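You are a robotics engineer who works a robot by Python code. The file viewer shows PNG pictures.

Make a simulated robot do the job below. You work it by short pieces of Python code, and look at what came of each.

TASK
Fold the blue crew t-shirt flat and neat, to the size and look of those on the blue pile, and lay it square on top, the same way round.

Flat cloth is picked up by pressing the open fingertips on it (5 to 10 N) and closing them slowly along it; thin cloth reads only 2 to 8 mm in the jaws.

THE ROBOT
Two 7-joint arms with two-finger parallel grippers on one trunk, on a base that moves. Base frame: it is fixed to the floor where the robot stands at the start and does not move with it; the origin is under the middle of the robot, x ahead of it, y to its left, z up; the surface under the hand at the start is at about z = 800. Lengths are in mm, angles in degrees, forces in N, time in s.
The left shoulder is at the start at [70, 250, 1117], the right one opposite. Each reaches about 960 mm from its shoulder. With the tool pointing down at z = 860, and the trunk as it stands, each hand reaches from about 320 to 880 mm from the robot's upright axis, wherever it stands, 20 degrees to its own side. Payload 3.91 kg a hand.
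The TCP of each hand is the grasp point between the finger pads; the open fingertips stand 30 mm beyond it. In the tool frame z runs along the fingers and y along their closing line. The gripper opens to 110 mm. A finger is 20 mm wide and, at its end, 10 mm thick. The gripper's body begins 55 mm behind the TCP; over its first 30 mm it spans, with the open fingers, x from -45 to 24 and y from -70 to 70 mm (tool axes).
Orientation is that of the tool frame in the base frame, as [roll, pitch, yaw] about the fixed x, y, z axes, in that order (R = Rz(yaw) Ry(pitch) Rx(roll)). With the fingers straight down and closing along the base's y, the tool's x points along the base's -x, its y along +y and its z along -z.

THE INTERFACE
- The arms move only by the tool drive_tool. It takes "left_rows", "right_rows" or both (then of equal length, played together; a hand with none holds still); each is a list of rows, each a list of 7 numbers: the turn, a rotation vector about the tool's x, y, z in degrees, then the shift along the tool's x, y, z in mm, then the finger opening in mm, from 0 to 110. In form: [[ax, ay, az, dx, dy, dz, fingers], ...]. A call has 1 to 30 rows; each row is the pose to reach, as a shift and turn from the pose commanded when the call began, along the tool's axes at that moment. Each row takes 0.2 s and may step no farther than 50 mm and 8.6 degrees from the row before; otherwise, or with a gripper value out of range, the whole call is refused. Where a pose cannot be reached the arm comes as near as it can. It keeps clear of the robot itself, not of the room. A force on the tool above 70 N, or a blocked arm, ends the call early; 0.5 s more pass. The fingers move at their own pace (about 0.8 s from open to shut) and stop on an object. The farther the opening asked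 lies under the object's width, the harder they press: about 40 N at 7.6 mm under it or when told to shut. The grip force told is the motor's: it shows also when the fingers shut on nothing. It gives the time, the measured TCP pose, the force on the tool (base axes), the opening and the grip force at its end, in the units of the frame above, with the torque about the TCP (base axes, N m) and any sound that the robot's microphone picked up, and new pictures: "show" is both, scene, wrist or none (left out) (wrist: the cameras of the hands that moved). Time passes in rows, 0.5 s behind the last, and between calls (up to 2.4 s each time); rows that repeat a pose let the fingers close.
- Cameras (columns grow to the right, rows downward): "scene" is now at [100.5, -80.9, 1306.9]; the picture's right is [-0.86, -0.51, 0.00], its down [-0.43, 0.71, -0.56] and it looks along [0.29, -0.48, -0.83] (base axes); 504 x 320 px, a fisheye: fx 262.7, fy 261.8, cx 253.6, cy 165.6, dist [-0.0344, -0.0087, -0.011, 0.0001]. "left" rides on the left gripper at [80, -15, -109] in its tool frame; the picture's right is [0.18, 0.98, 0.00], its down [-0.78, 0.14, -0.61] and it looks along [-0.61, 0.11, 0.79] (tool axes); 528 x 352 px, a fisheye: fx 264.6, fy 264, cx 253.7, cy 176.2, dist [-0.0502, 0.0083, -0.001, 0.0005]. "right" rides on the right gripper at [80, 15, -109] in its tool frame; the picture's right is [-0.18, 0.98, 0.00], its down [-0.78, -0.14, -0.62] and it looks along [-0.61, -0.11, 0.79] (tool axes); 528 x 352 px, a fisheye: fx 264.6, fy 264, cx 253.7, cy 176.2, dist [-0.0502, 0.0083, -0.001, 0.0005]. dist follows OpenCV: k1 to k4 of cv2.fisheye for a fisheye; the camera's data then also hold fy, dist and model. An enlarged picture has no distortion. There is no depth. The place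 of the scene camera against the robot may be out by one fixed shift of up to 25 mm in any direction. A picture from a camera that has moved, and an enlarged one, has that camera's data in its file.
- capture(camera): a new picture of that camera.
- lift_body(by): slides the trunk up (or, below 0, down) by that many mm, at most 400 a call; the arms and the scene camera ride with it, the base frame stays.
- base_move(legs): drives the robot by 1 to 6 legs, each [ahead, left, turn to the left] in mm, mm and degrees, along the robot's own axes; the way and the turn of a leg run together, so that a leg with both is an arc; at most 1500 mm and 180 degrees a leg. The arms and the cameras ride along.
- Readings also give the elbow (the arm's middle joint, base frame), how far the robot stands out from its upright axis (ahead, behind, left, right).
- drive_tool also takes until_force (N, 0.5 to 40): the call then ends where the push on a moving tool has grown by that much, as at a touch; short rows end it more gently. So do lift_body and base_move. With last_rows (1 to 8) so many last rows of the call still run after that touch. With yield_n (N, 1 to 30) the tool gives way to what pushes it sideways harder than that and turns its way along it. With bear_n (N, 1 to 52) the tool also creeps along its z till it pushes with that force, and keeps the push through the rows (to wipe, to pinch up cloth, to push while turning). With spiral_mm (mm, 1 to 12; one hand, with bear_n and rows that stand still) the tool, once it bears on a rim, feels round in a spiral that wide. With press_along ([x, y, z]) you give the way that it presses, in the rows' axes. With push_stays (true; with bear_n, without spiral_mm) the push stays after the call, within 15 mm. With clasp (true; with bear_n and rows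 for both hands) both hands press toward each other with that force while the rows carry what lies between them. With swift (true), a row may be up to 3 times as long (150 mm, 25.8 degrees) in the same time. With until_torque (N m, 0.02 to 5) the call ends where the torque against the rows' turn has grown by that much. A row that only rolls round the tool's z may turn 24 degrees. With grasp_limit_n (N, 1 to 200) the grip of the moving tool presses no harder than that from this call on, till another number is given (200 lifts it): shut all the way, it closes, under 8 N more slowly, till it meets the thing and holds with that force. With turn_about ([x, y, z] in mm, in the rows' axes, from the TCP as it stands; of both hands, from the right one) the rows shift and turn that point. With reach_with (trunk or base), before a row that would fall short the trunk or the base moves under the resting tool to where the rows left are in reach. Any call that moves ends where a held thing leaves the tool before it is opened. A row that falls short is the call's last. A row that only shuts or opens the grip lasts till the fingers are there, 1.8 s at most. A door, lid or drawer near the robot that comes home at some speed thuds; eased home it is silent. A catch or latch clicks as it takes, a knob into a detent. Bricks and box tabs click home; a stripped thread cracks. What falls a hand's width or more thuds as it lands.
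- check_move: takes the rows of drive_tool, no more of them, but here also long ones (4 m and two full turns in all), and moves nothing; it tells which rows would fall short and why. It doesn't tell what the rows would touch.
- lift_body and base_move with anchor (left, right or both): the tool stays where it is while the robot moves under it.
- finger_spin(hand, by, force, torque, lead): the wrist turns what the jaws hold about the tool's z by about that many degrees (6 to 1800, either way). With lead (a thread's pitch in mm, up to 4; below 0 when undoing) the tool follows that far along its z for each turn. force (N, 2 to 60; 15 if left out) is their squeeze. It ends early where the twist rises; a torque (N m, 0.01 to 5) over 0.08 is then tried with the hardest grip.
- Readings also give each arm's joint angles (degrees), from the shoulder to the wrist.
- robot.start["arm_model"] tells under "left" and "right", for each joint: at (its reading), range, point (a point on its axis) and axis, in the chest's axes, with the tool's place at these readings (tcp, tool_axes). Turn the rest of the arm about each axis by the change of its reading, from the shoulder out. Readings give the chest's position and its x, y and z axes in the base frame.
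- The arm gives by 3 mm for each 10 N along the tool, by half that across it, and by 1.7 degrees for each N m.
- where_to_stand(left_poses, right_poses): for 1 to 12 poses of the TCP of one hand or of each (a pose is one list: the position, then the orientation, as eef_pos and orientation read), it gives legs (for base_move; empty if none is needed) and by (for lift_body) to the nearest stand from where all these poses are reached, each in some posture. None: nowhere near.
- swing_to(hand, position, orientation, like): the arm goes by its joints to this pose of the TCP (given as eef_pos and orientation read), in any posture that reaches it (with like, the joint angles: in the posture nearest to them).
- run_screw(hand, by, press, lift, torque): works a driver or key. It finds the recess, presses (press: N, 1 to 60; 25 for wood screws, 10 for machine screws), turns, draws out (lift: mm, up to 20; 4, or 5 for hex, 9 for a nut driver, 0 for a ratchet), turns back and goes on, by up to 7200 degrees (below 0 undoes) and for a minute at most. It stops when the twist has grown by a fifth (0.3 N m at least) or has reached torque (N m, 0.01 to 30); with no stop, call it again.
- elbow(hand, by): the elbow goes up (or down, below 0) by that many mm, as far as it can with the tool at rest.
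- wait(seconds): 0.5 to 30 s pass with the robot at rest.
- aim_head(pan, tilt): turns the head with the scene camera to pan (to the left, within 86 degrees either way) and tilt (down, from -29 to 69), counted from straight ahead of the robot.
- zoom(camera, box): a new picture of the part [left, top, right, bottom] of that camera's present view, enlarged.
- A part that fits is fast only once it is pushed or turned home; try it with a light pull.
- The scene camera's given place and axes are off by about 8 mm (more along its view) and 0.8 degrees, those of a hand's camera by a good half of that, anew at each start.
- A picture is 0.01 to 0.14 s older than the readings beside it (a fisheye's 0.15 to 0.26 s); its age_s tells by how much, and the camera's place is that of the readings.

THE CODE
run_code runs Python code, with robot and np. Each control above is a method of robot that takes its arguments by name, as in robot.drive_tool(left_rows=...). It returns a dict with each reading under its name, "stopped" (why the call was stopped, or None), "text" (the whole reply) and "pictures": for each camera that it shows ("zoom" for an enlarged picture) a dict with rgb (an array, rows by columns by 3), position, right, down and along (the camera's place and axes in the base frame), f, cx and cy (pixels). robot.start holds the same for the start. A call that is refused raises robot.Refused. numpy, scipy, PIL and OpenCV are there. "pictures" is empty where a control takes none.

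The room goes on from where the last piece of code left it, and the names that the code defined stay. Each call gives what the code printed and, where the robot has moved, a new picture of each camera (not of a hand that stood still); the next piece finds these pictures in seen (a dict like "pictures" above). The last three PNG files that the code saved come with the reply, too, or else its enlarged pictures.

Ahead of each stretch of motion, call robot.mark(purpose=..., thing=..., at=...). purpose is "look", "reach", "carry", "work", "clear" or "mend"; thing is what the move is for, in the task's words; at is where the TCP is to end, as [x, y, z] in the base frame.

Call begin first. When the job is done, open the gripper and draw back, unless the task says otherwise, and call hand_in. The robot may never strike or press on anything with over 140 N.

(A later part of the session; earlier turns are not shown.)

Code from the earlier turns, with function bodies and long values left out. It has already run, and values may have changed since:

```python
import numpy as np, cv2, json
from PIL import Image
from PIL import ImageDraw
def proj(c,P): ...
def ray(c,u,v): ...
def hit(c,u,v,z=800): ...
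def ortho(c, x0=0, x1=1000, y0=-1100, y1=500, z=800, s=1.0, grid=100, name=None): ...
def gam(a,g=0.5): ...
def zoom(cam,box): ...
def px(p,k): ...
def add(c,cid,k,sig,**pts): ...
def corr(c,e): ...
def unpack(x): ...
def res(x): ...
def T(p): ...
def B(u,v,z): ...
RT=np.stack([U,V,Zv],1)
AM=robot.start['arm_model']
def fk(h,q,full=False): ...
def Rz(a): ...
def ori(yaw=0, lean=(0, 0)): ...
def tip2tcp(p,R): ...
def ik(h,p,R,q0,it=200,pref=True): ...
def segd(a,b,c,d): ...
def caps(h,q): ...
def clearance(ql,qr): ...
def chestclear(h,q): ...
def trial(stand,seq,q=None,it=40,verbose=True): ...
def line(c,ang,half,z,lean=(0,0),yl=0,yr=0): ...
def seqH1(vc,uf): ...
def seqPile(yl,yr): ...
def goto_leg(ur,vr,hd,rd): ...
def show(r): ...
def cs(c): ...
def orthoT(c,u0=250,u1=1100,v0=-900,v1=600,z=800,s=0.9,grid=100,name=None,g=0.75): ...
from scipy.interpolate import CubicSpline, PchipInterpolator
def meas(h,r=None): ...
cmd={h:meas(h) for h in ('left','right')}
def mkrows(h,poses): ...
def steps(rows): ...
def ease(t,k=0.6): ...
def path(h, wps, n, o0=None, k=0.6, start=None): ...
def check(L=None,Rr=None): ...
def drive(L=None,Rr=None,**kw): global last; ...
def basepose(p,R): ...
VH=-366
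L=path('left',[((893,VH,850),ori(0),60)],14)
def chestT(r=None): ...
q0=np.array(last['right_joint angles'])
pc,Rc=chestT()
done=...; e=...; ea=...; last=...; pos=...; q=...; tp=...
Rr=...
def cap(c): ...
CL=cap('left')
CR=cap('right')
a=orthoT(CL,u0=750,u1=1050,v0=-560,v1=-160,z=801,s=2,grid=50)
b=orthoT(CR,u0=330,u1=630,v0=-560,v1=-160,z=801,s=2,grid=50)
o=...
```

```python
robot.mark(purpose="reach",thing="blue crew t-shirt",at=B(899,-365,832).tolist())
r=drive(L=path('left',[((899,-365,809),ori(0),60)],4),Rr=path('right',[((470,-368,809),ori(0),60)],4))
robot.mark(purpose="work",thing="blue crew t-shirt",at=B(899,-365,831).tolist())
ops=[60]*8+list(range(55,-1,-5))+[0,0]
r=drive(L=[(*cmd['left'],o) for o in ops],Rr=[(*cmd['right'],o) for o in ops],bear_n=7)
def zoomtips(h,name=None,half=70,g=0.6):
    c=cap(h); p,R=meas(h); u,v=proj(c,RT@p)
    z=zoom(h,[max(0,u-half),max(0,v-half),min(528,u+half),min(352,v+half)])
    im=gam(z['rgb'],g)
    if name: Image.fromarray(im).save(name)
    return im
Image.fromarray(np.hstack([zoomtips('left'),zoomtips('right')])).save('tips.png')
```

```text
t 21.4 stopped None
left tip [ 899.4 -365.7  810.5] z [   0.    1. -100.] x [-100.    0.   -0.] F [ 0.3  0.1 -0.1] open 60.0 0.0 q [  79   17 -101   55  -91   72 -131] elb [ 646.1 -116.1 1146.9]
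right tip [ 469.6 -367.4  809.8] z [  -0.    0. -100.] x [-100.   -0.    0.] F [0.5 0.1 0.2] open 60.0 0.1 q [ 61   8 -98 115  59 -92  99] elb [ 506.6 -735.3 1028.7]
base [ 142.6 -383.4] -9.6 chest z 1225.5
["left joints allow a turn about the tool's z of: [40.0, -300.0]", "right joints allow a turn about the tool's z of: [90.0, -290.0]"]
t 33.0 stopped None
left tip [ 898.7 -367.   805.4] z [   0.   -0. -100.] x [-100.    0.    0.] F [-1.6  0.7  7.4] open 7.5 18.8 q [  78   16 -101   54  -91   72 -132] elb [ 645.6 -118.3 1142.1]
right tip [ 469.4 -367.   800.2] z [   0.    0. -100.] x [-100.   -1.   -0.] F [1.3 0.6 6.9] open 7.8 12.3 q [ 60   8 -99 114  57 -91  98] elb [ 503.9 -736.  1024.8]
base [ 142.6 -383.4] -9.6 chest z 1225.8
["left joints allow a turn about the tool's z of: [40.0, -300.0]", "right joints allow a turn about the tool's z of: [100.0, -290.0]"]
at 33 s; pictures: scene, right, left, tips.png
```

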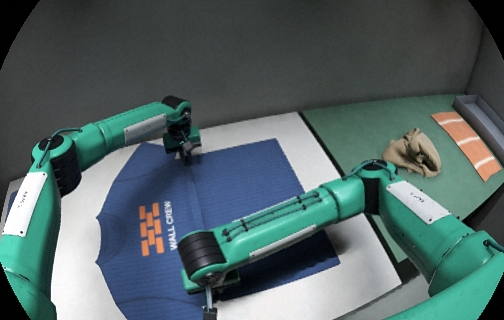

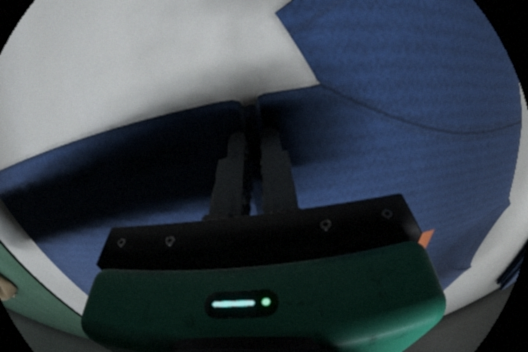

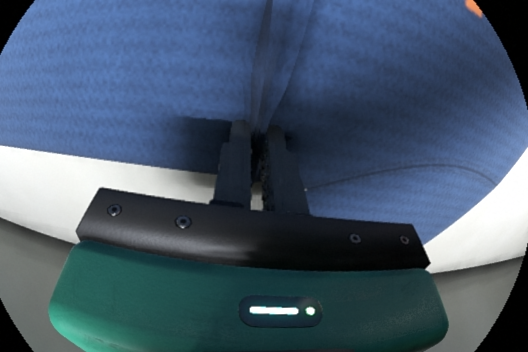

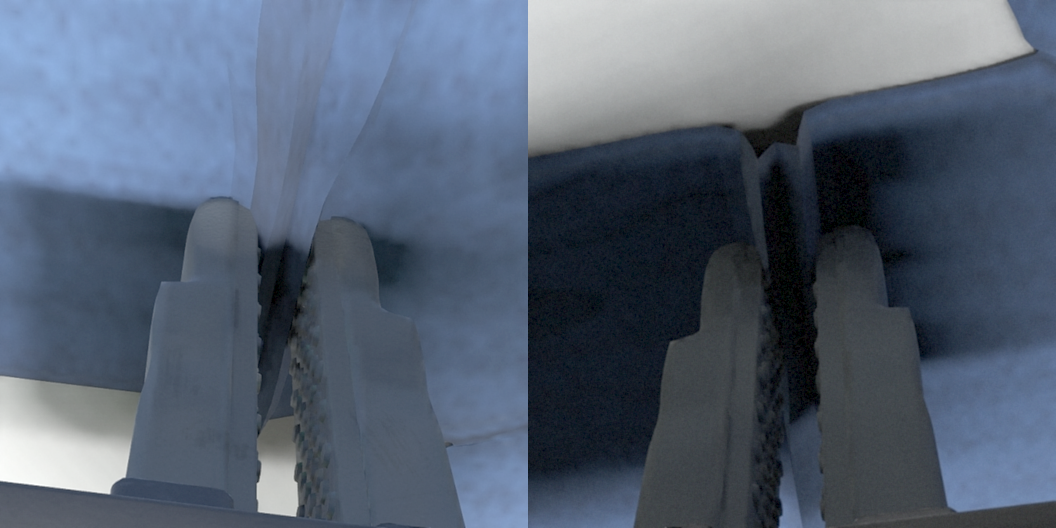

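```python
DZ={'left':4.0,'right':-1.0}
def pair(c,ang,half,z,lean=(0,0),o=0):
    (pl,Rl),(pr,Rr_)=line(c,ang,half,z,lean)
    return (pl+[0,0,DZ['left']],Rl,o),(pr+[0,0,DZ['right']],Rr_,o)
l,rr=pair((684,-367),0,214,930)
robot.mark(purpose="work",thing="blue crew t-shirt",at=B(898,-367,964).tolist())
r=drive(L=path('left',[l],8,o0=0)+[l]*2,Rr=path('right',[rr],8,o0=0)+[rr]*2)
Image.fromarray(np.hstack([zoomtips('left',half=110),zoomtips('right',half=110)])).save('tips.png')
def big(c='scene',name=None,k=2.5,g=0.7):
    p=cap(c); im=Image.fromarray(gam(p['rgb'],g)); im.resize((int(im.width*k),int(im.height*k)),Image.BICUBIC).save(name or f'big_{c}.png'); return p
def zbig(c,box,name,g=0.7,k=2):
    z=zoom(c,box); im=Image.fromarray(gam(z['rgb'],g)); im.resize((int(im.width*k),int(im.height*k)),Image.BICUBIC).save(name); return z
zbig('scene',[70,110,330,320],'z1.png');
```

```text
t 35.7 stopped None
left tip [ 897.7 -366.5  930.4] z [   0.    1. -100.] x [-100.   -0.   -0.] F [-0.5  0.1  0. ] open 7.5 18.3 q [  88   21  -98   63  -88   81 -128] elb [ 651.   -91.3 1209.9]
right tip [ 470.1 -367.   925.7] z [  -0.    0. -100.] x [-100.    1.    0.] F [ 0.6 -0.4 -0.5] open 7.8 12.2 q [ 72   6 -90 122  73 -98 105] elb [ 541.9 -726.6 1101.1]
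base [ 142.6 -383.4] -9.6 chest z 1226.5
["left joints allow a turn about the tool's z of: [40.0, -300.0]", "right joints allow a turn about the tool's z of: [70.0, -280.0]"]
at 36 s; pictures: scene, right, left, tips.png, z1.png
```

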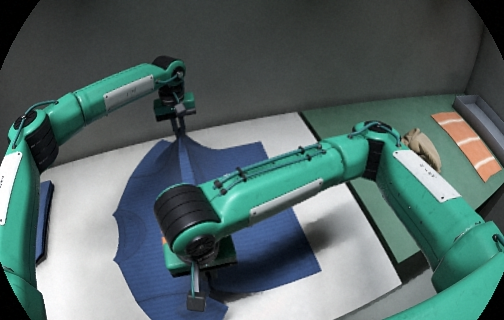

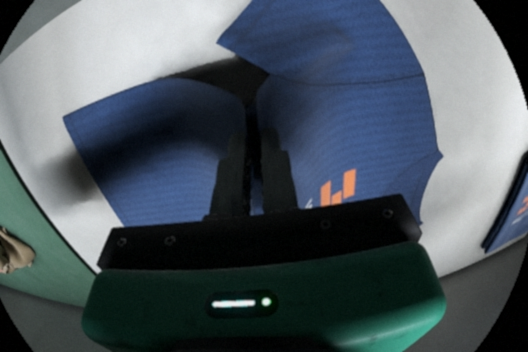

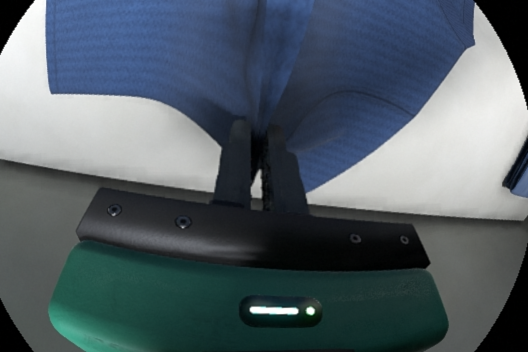

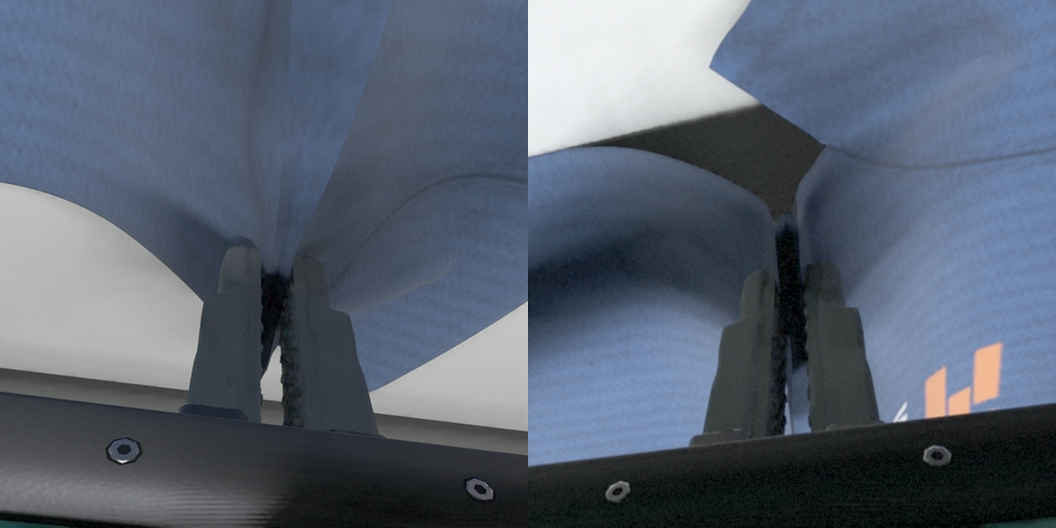

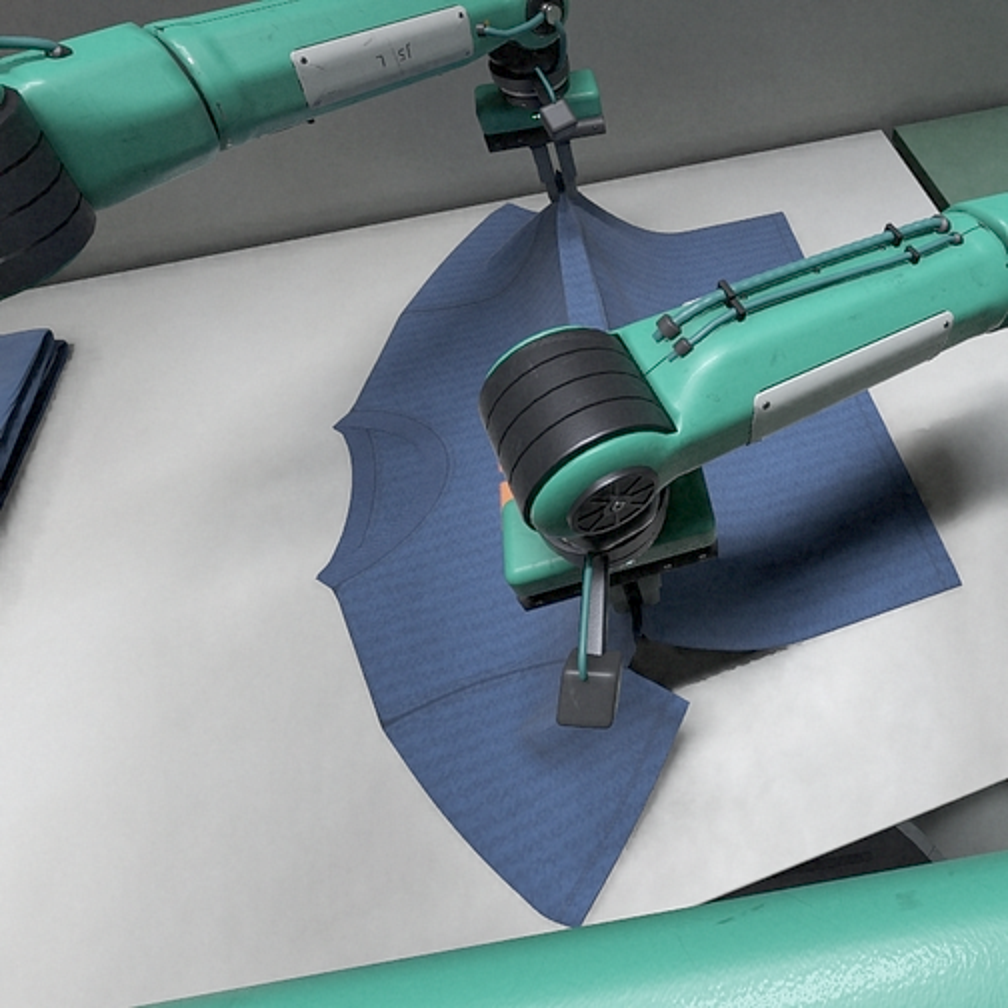

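```python
VC=-340
def sm(t): t=np.clip(t,0,1); return t*t*(3-2*t)
L=[];Rr=[];n=26
for i in range(1,n+1):
    t=i/n; a=sm((t-0.12)/0.88); b=sm((t-0.3)/0.7)
    l,rr=pair((684+(380-684)*b,-367+(VC+367)*b),90*a,214,930+(1162-930)*sm(t/0.55),lean=(22*b,0))
    L.append(l);Rr.append(rr)
t=check(L,Rr)
if 'every row' in t:
    robot.mark(purpose="work",thing="blue crew t-shirt",at=basepose(*L[-1][:2])[0])
    r=drive(L,Rr); big()
```

```text
{'left_rows': (np.float64(44.1), np.float64(6.1)), 'right_rows': (np.float64(27.9), np.float64(6.1))}
left hand would fall short: row 24, 25, 26 (row 24: joint 4 at its end (1 is at the shoulder); short by 20.0 mm and 2.0 degrees; the last pose is in reach with the trunk moved by -50.0 mm; with reach_with the robot looks for a place from which the rows are in reach)
at 36 s; pictures: scene
```

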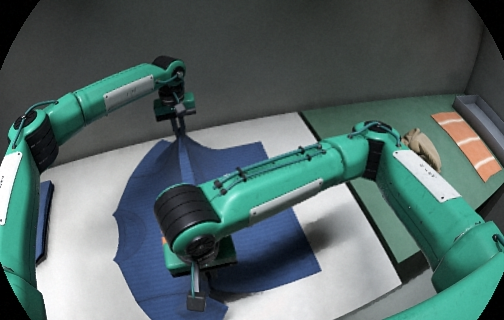

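```python
ANG=80; Fd=Rz(ANG-90)@np.array([1.,0,0]); C0=np.array([395,-325.])
L=[];Rr=[];n=24
for i in range(1,n+1):
    t=i/n; a=sm((t-0.12)/0.88); b=sm((t-0.3)/0.7)
    l,rr=pair(np.array([684,-367])*(1-b)+C0*b,ANG*a,214,930+(1162-930)*sm(t/0.55),lean=22*b*Fd[:2])
    L.append(l);Rr.append(rr)
t=check(L,Rr)
if 'every row' in t:
    robot.mark(purpose="work",thing="blue crew t-shirt",at=basepose(*L[-1][:2])[0])
    r=drive(L,Rr); big()
```

```text
{'left_rows': (np.float64(43.9), np.float64(6.0)), 'right_rows': (np.float64(29.4), np.float64(6.0))}
every row is in reach
t 40.8 stopped None
left tip [ 431.8 -114.1 1163.1] z [-37.   7. -93.] x [-17. -98.  -0.] F [ 0.7 -0.4 -1.2] open 7.0 15.7 q [123  77 -93 142 -41 110 -18] elb [ 407.9  217.8 1283.1]
right tip [ 358.6 -536.2 1157.6] z [-37.   7. -93.] x [-18. -98.   0.] F [-0.   0.2 -0.7] open 7.2 10.0 q [  88   32  -59  139  133 -101   27] elb [ 482.2 -893.3 1226. ]
base [ 142.6 -383.4] -9.6 chest z 1226.1
["left joints allow a turn about the tool's z of: [160.0, -190.0]", "right joints allow a turn about the tool's z of: [200.0, -210.0]"]
at 41 s; pictures: scene, right, left, big_scene.png
```

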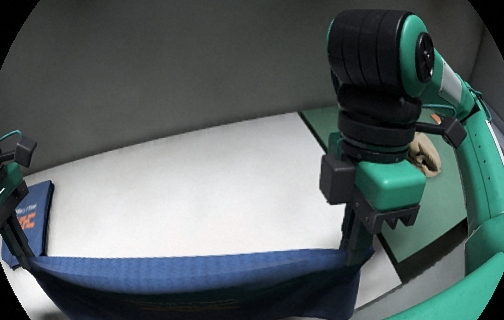

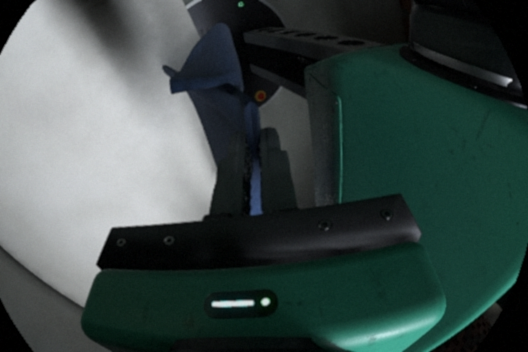

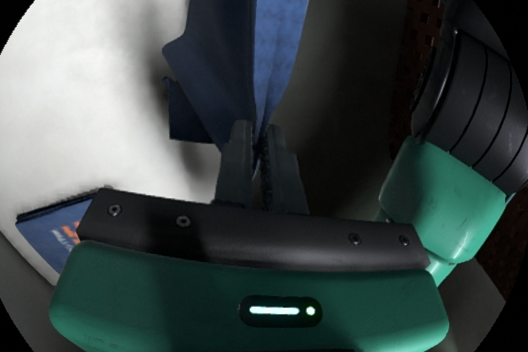

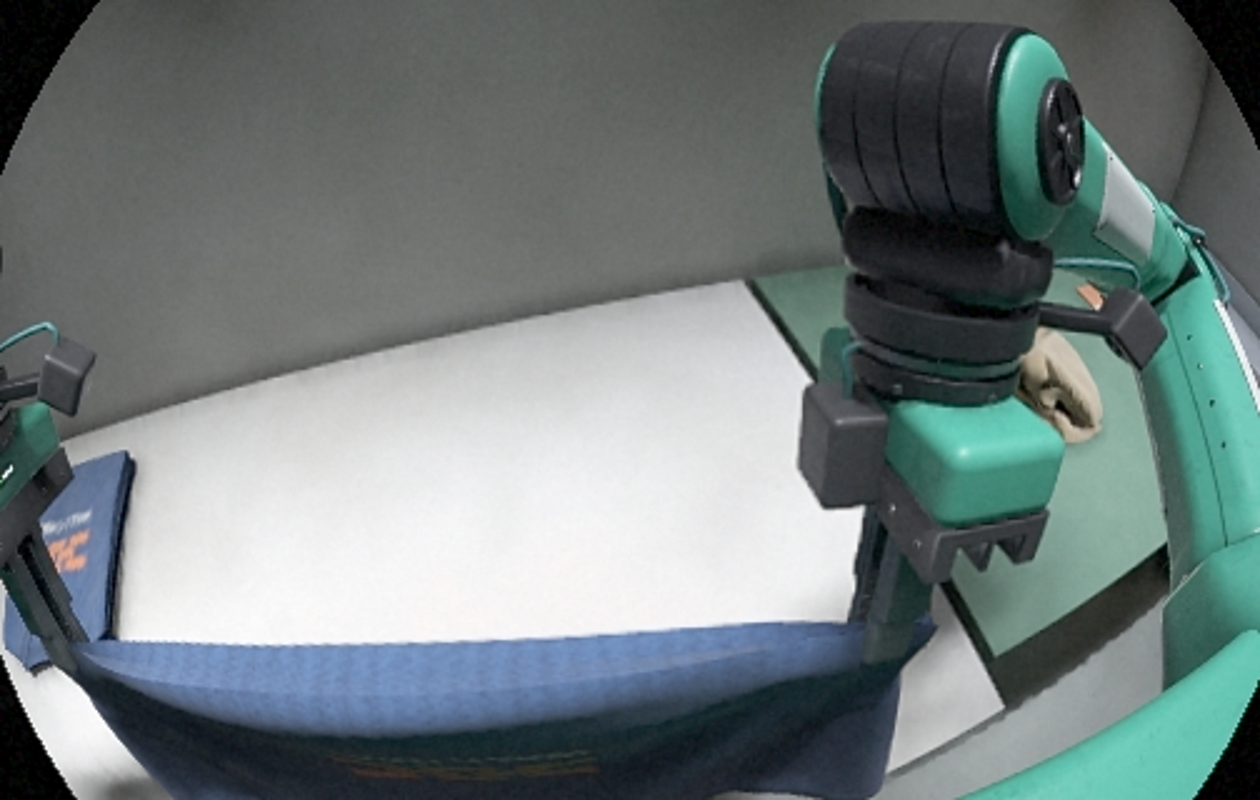

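```python
zbig('right',[130,0,330,150],'z1.png',g=0.45)
zbig('left',[130,0,330,180],'z2.png',g=0.45)
zbig('scene',[60,230,380,320],'z3.png',g=0.45);
```

```text
at 43 s; pictures: z1.png, z2.png, z3.png
```

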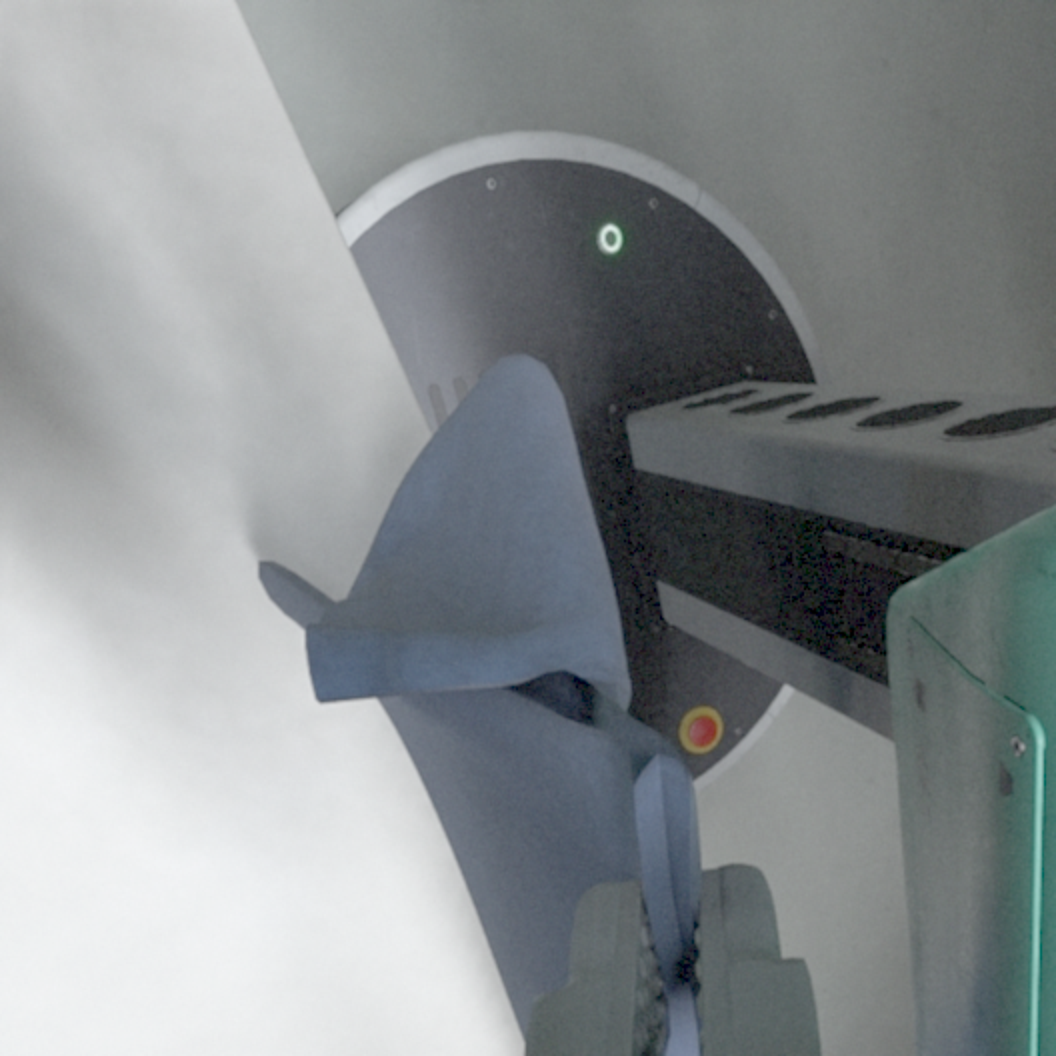

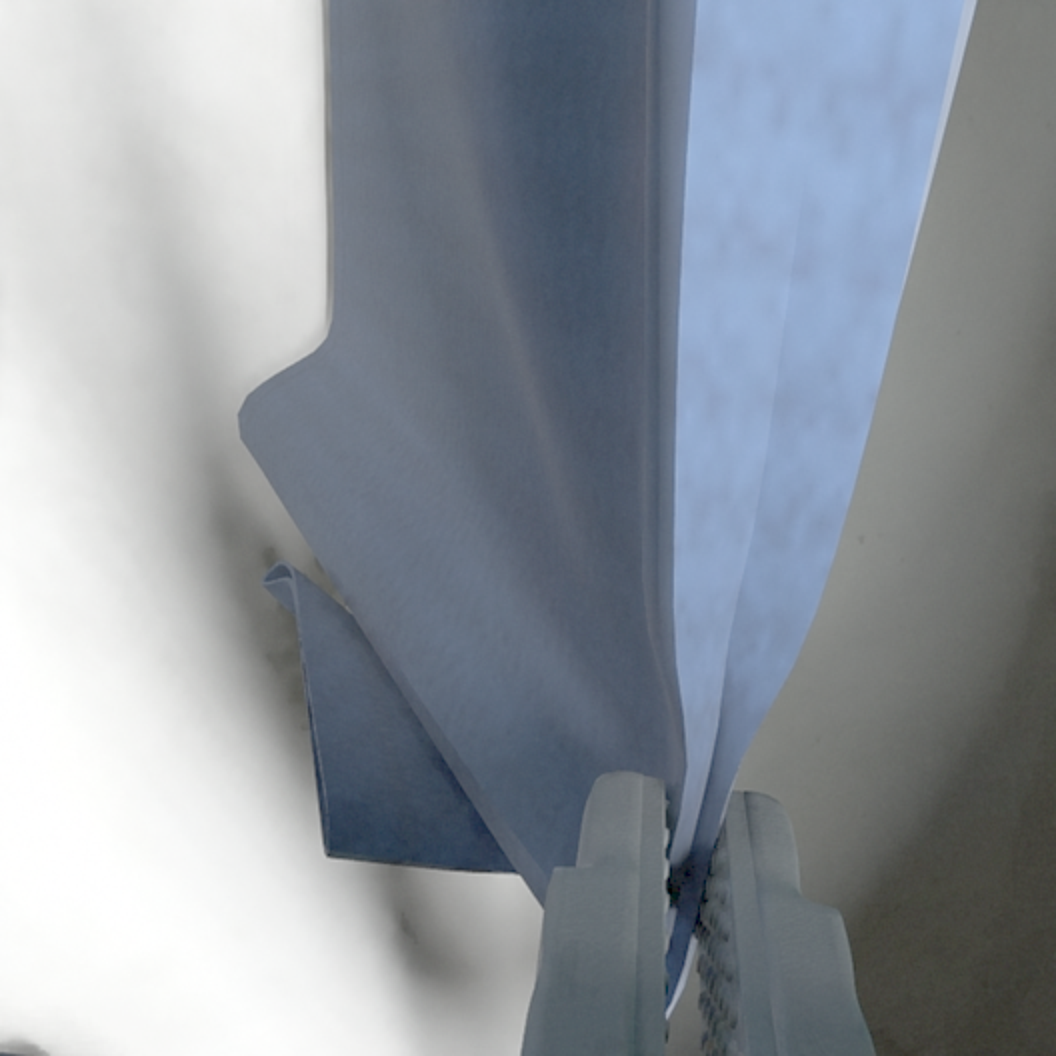

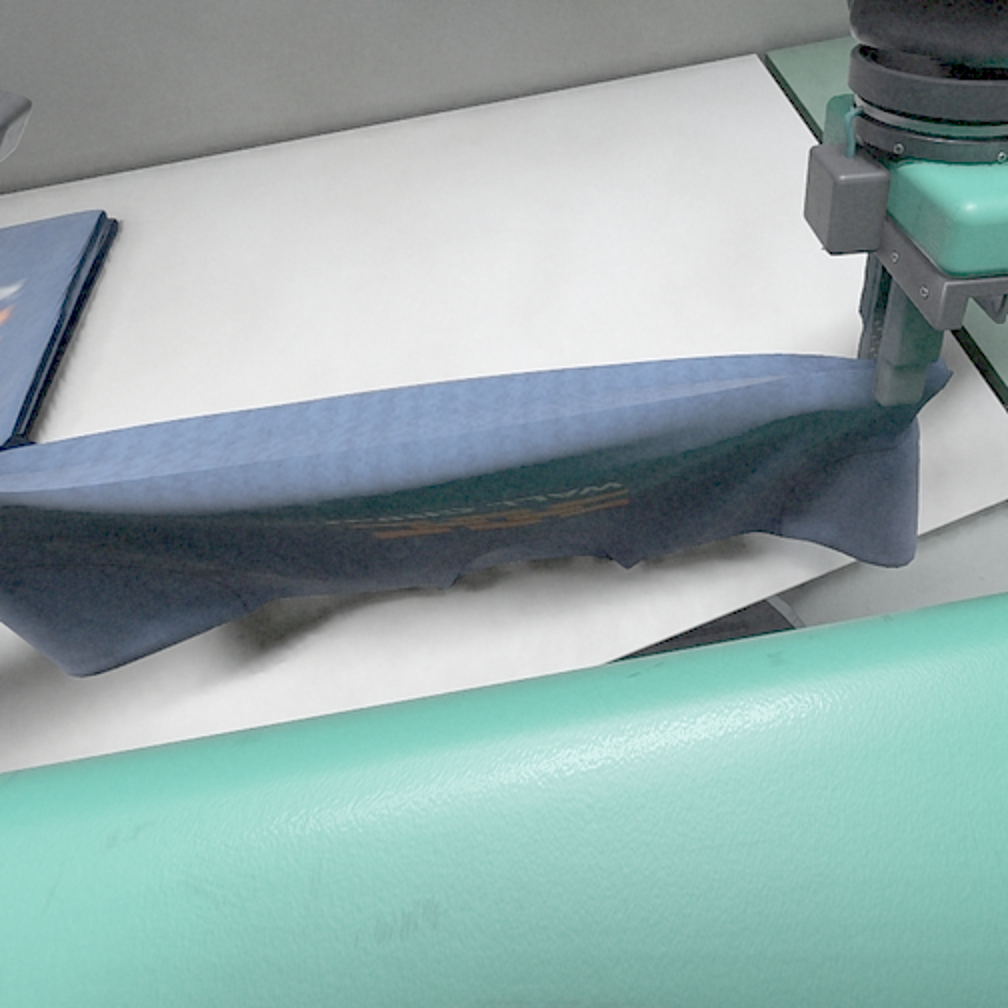

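```python
prof=np.array([(0,362),(45,322),(110,265),(190,195),(270,125),(335,65),(385,24)],float)
sarc=np.r_[0,np.cumsum(np.linalg.norm(np.diff(prof,axis=0),axis=1))]; fp=PchipInterpolator(sarc/sarc[-1],prof)
L=[];Rr=[];n=26
for i in range(1,n+1):
    t=ease(i/n,0.5); d,hh=fp(t)
    l,rr=pair(C0+d*Fd[:2],ANG,214,800+hh,lean=(22+6*t)*Fd[:2]); L.append(l);Rr.append(rr)
t=check(L,Rr)
if 'every row' in t:
    robot.mark(purpose="work",thing="blue crew t-shirt",at=basepose(*L[-1][:2])[0])
    r=drive(L,Rr)
    z=zbig('scene',[40,110,360,320],'z1.png')
    orthoT(cs(z),u0=280,u1=900,v0=-830,v1=150,z=803,s=1.3,name='o1.png')
```

```text
{'left_rows': (np.float64(24.8), np.float64(0.3)), 'right_rows': (np.float64(24.8), np.float64(0.3))}
every row is in reach
t 48.3 stopped None
left tip [ 811.3 -180.4  825.2] z [-46.   9. -88.] x [-18. -98.  -1.] F [ 0.1  0.  -0.6] open 6.7 15.1 q [  82   33 -109   60  -72   91  -65] elb [ 625.6   -8.8 1170.9]
right tip [ 736.2 -603.9  818.1] z [-47.   8. -88.] x [-18. -98.   0.] F [-0.7 -0.2  0. ] open 7.2 10.2 q [  70   17  -86   57   93 -100  -48] elb [ 515.8 -795.8 1095.1]
base [ 142.6 -383.4] -9.6 chest z 1226.9
["left joints allow a turn about the tool's z of: [100.0, -240.0]", "right joints allow a turn about the tool's z of: [220.0, -120.0]"]
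at 48 s; pictures: scene, right, left, z1.png, o1.png
```

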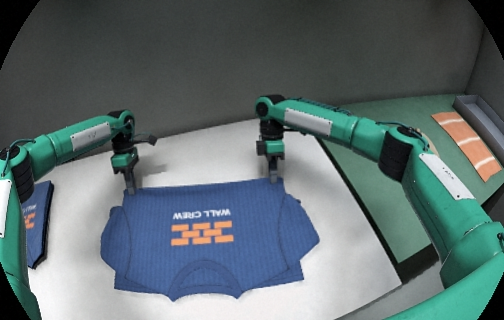

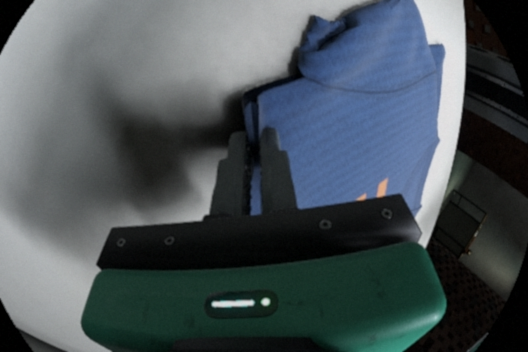

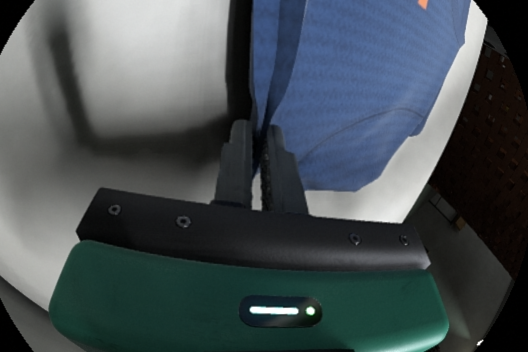

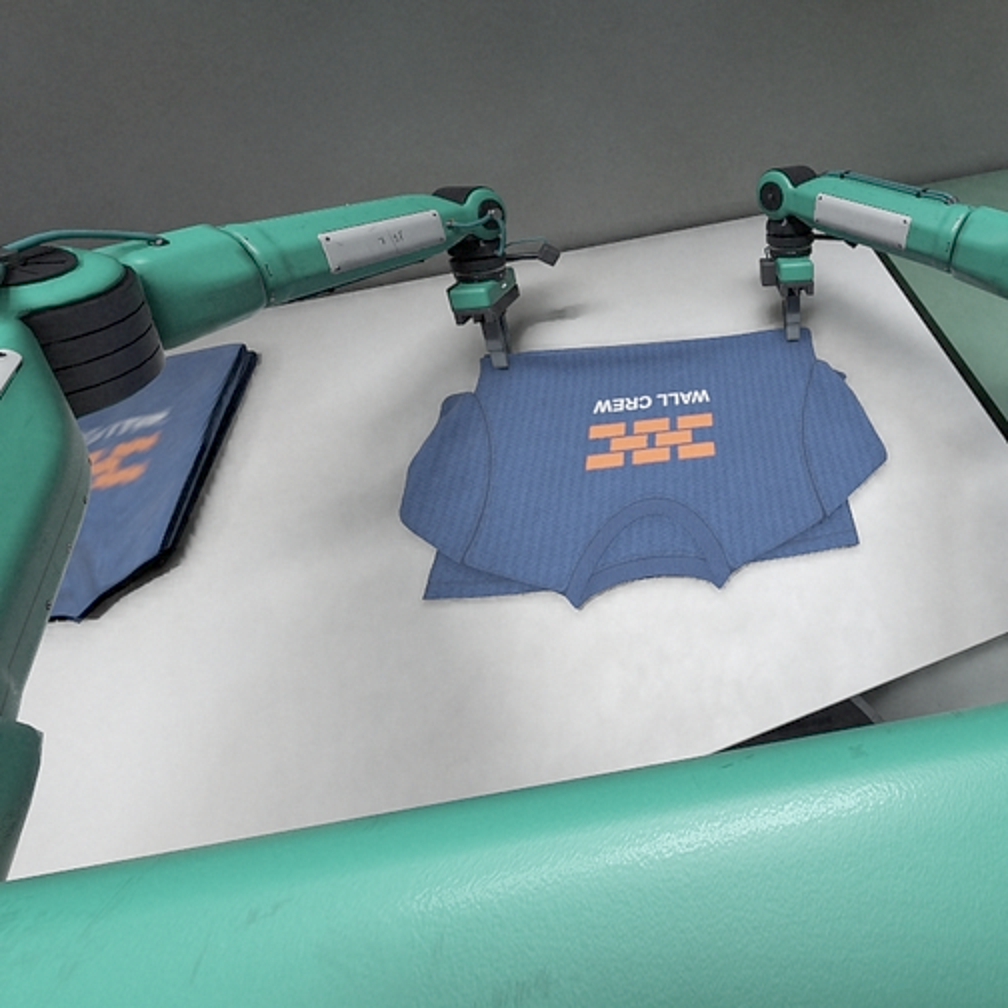

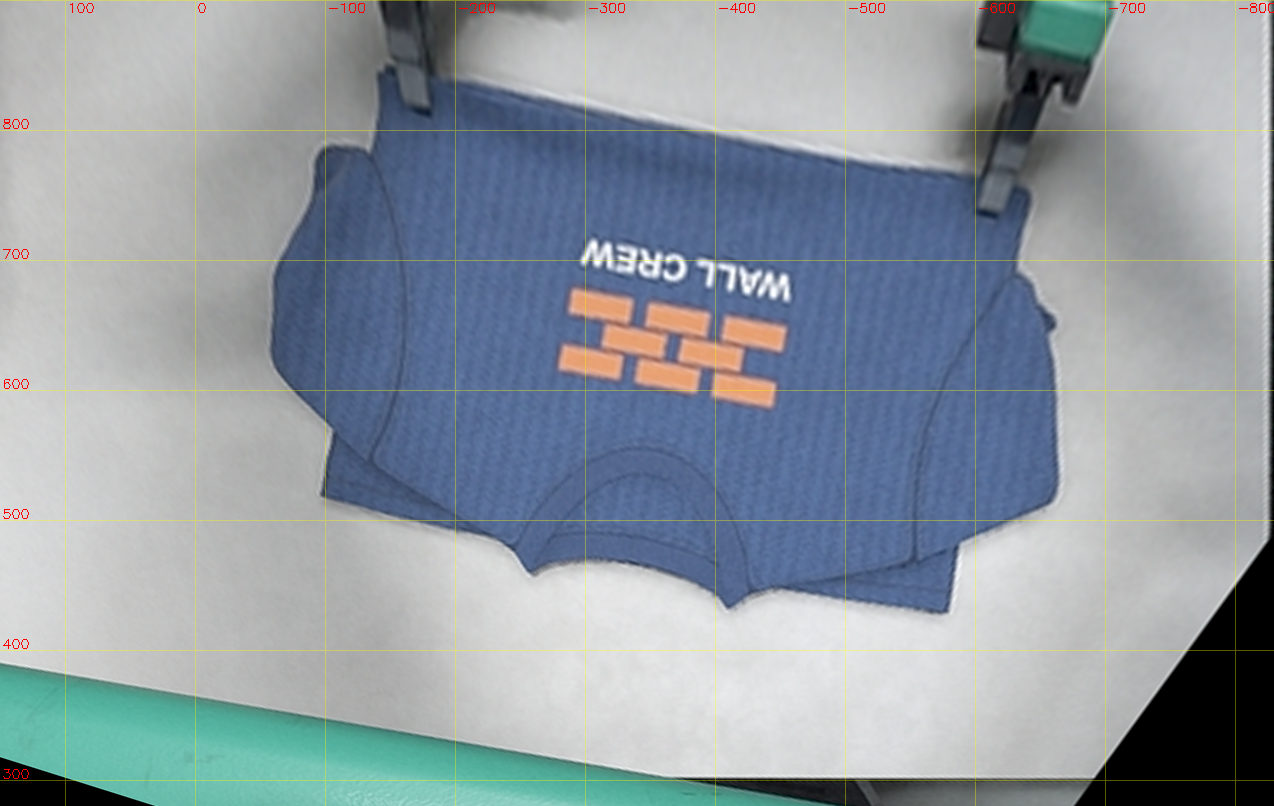

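```python
zbig('right',[240,0,460,130],'z1.png',g=0.55)
zbig('scene',[255,165,335,300],'z2.png',g=0.55)
zbig('scene',[85,175,165,305],'z3.png',g=0.55);
```

```text
at 49 s; pictures: z1.png, z2.png, z3.png
```

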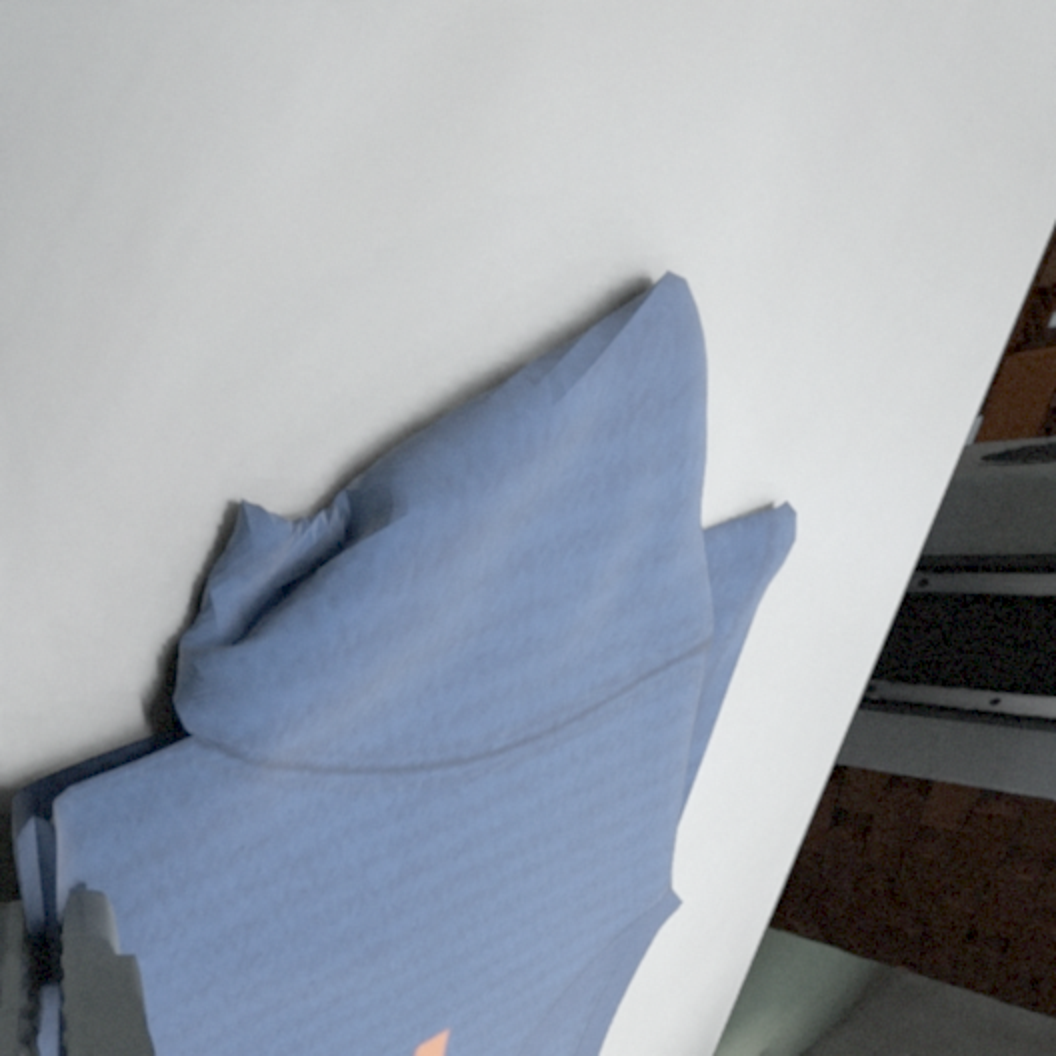

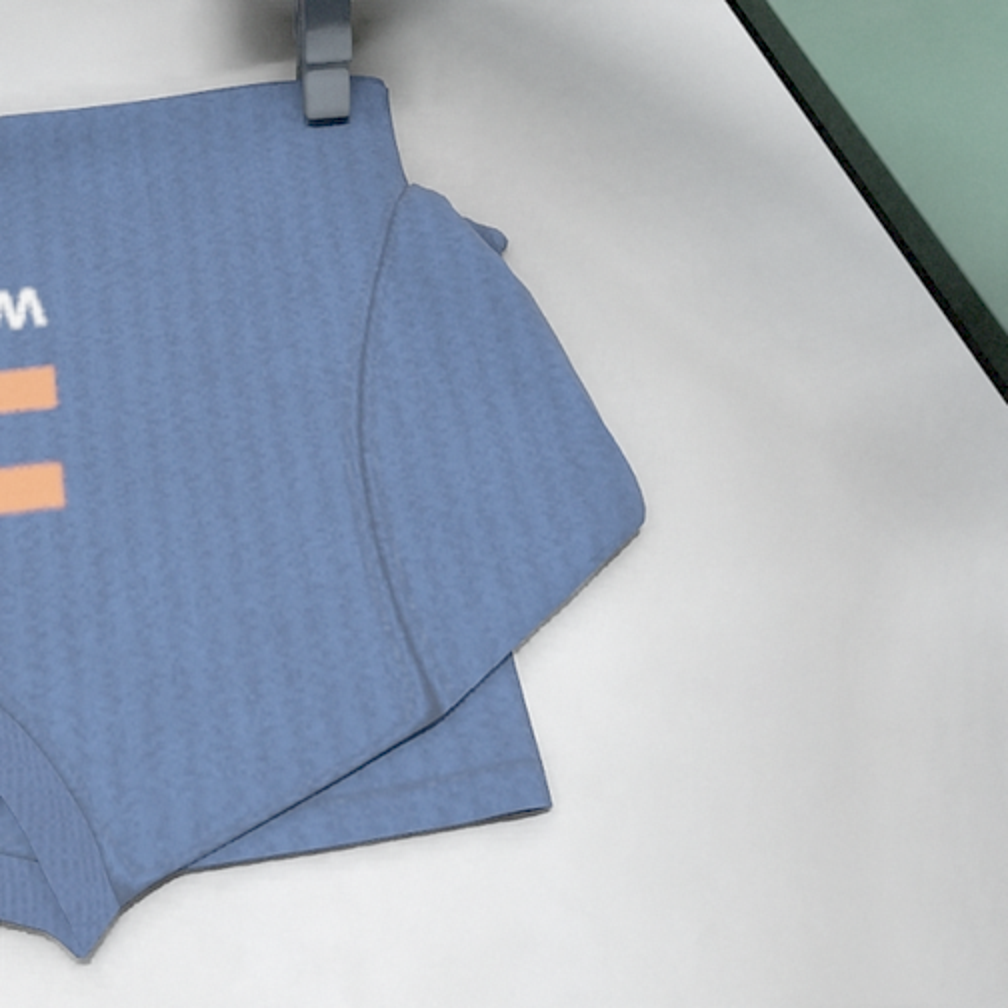

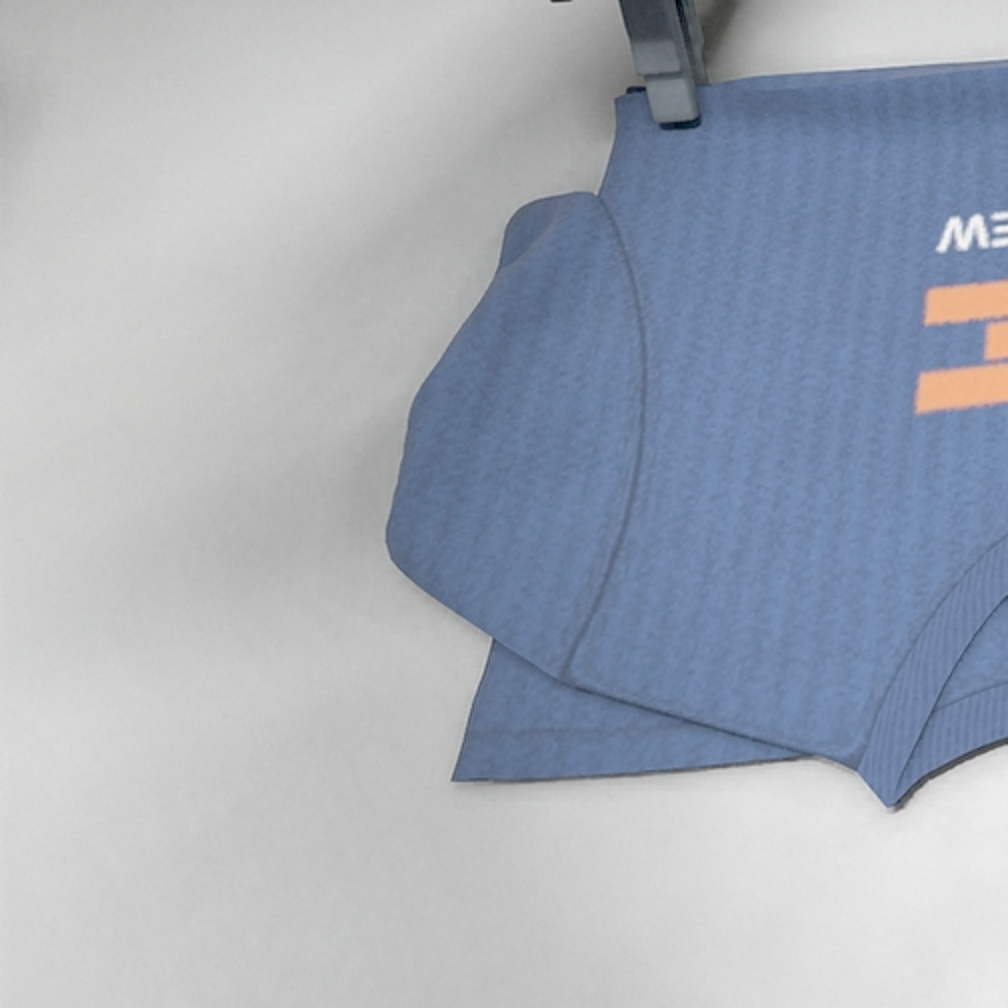

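```python
Gd=Rz(90)@Fd; O2=np.array([445,-334,0.])
def SP(a,b,z): return O2+a*Fd+b*Gd+[0,0,z]
pl,Rl=cmd['left']; pr,Rr_=cmd['right']; up=np.array([0,0,1.])
L0=[(pl+[0,0,-3],Rl,14),(pl+[0,0,-4],Rl,26),(pl+[0,0,-4],Rl,28)]
R0_=[(pr+[0,0,-3],Rr_,14),(pr+[0,0,-4],Rr_,26),(pr+[0,0,-4],Rr_,28)]
L=L0+path('left',[(pl+22*Fd+6*up,Rl,28,1),(pl+38*Fd+45*up,Rl,30,2)],5,o0=28,start=L0[-1][:2],k=0.2)
Rr=R0_+path('right',[(pr+22*Fd+6*up,Rr_,28,1),(pr+38*Fd+45*up,Rr_,30,2)],5,o0=28,start=R0_[-1][:2],k=0.2)
L+=path('left',[(SP(345,120,895),ori(55,18*Fd[:2]),36,1),(SP(322,-138,864),ori(-10),44,4)],18,o0=30,start=L[-1][:2],k=0.3)
Rr+=path('right',[(SP(250,-215,895),ori(55,18*Fd[:2]),36,1),(SP(60,-138,859),ori(-10),44,3.4)],18,o0=30,start=Rr[-1][:2],k=0.3)
def simclr(L,Rr,every=2):
    pc,Rc=chestT(); q={h:np.array(last[h+'_joint angles']) for h in AM}; out=[]
    for i in range(0,len(L),every):
        for h,ps in (('left',L),('right',Rr)):
            q[h],e,ea=ik(h,Rc.T@(tip2tcp(*ps[i][:2])-pc),Rc.T@ps[i][1],q[h],it=8,pref=False)
        out.append(round(clearance(q['left'],q['right'])))
    print('clearance',out,q)
simclr(L,Rr); t=check(L,Rr)
if 'every row' in t:
    robot.mark(purpose="clear",thing="blue crew t-shirt",at=basepose(*L[7][:2])[0])
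    r=drive(L[:8],Rr[:8])
    Lrest,Rrest=L[8:],Rr[8:]
    z=zbig('scene',[80,150,340,320],'z1.png')
    orthoT(cs(z),u0=380,u1=900,v0=-750,v1=0,z=803,s=1.6,name='o1.png')
```

```text
clearance [265, 265, 265, 265, 251, 218, 184, 147, 116, 91, 79, 80, 91] {'left': array([  85.6,    9. , -104.5,   77.9,  -90.7,   75.1, -107.4]), 'right': array([ 63.5,  28. , -89.8, 127.8,  64.6, -93.7,  95.4])}
{'left_rows': (np.float64(23.2), np.float64(6.2)), 'right_rows': (np.float64(24.3), np.float64(6.1))}
every row is in reach
t 51.9 stopped None
left tip [ 848.6 -187.3  869.9] z [-46.   9. -88.] x [-18. -98.  -0.] F [ 0.4 -0.  -0.8] open 29.3 0.1 q [  84   29 -108   52  -71   97  -69] elb [ 636.5  -36.2 1185.9]
right tip [ 773.2 -610.9  863.8] z [-47.   8. -88.] x [-18. -98.   0.] F [-0.3 -0.5  0.3] open 29.3 0.0 q [  74   13  -84   48   93 -104  -52] elb [ 534.4 -772.4 1120. ]
base [ 142.6 -383.4] -9.6 chest z 1226.9
["left joints allow a turn about the tool's z of: [100.0, -250.0]", "right joints allow a turn about the tool's z of: [220.0, -110.0]"]
at 52 s; pictures: scene, right, left, z1.png, o1.png
```

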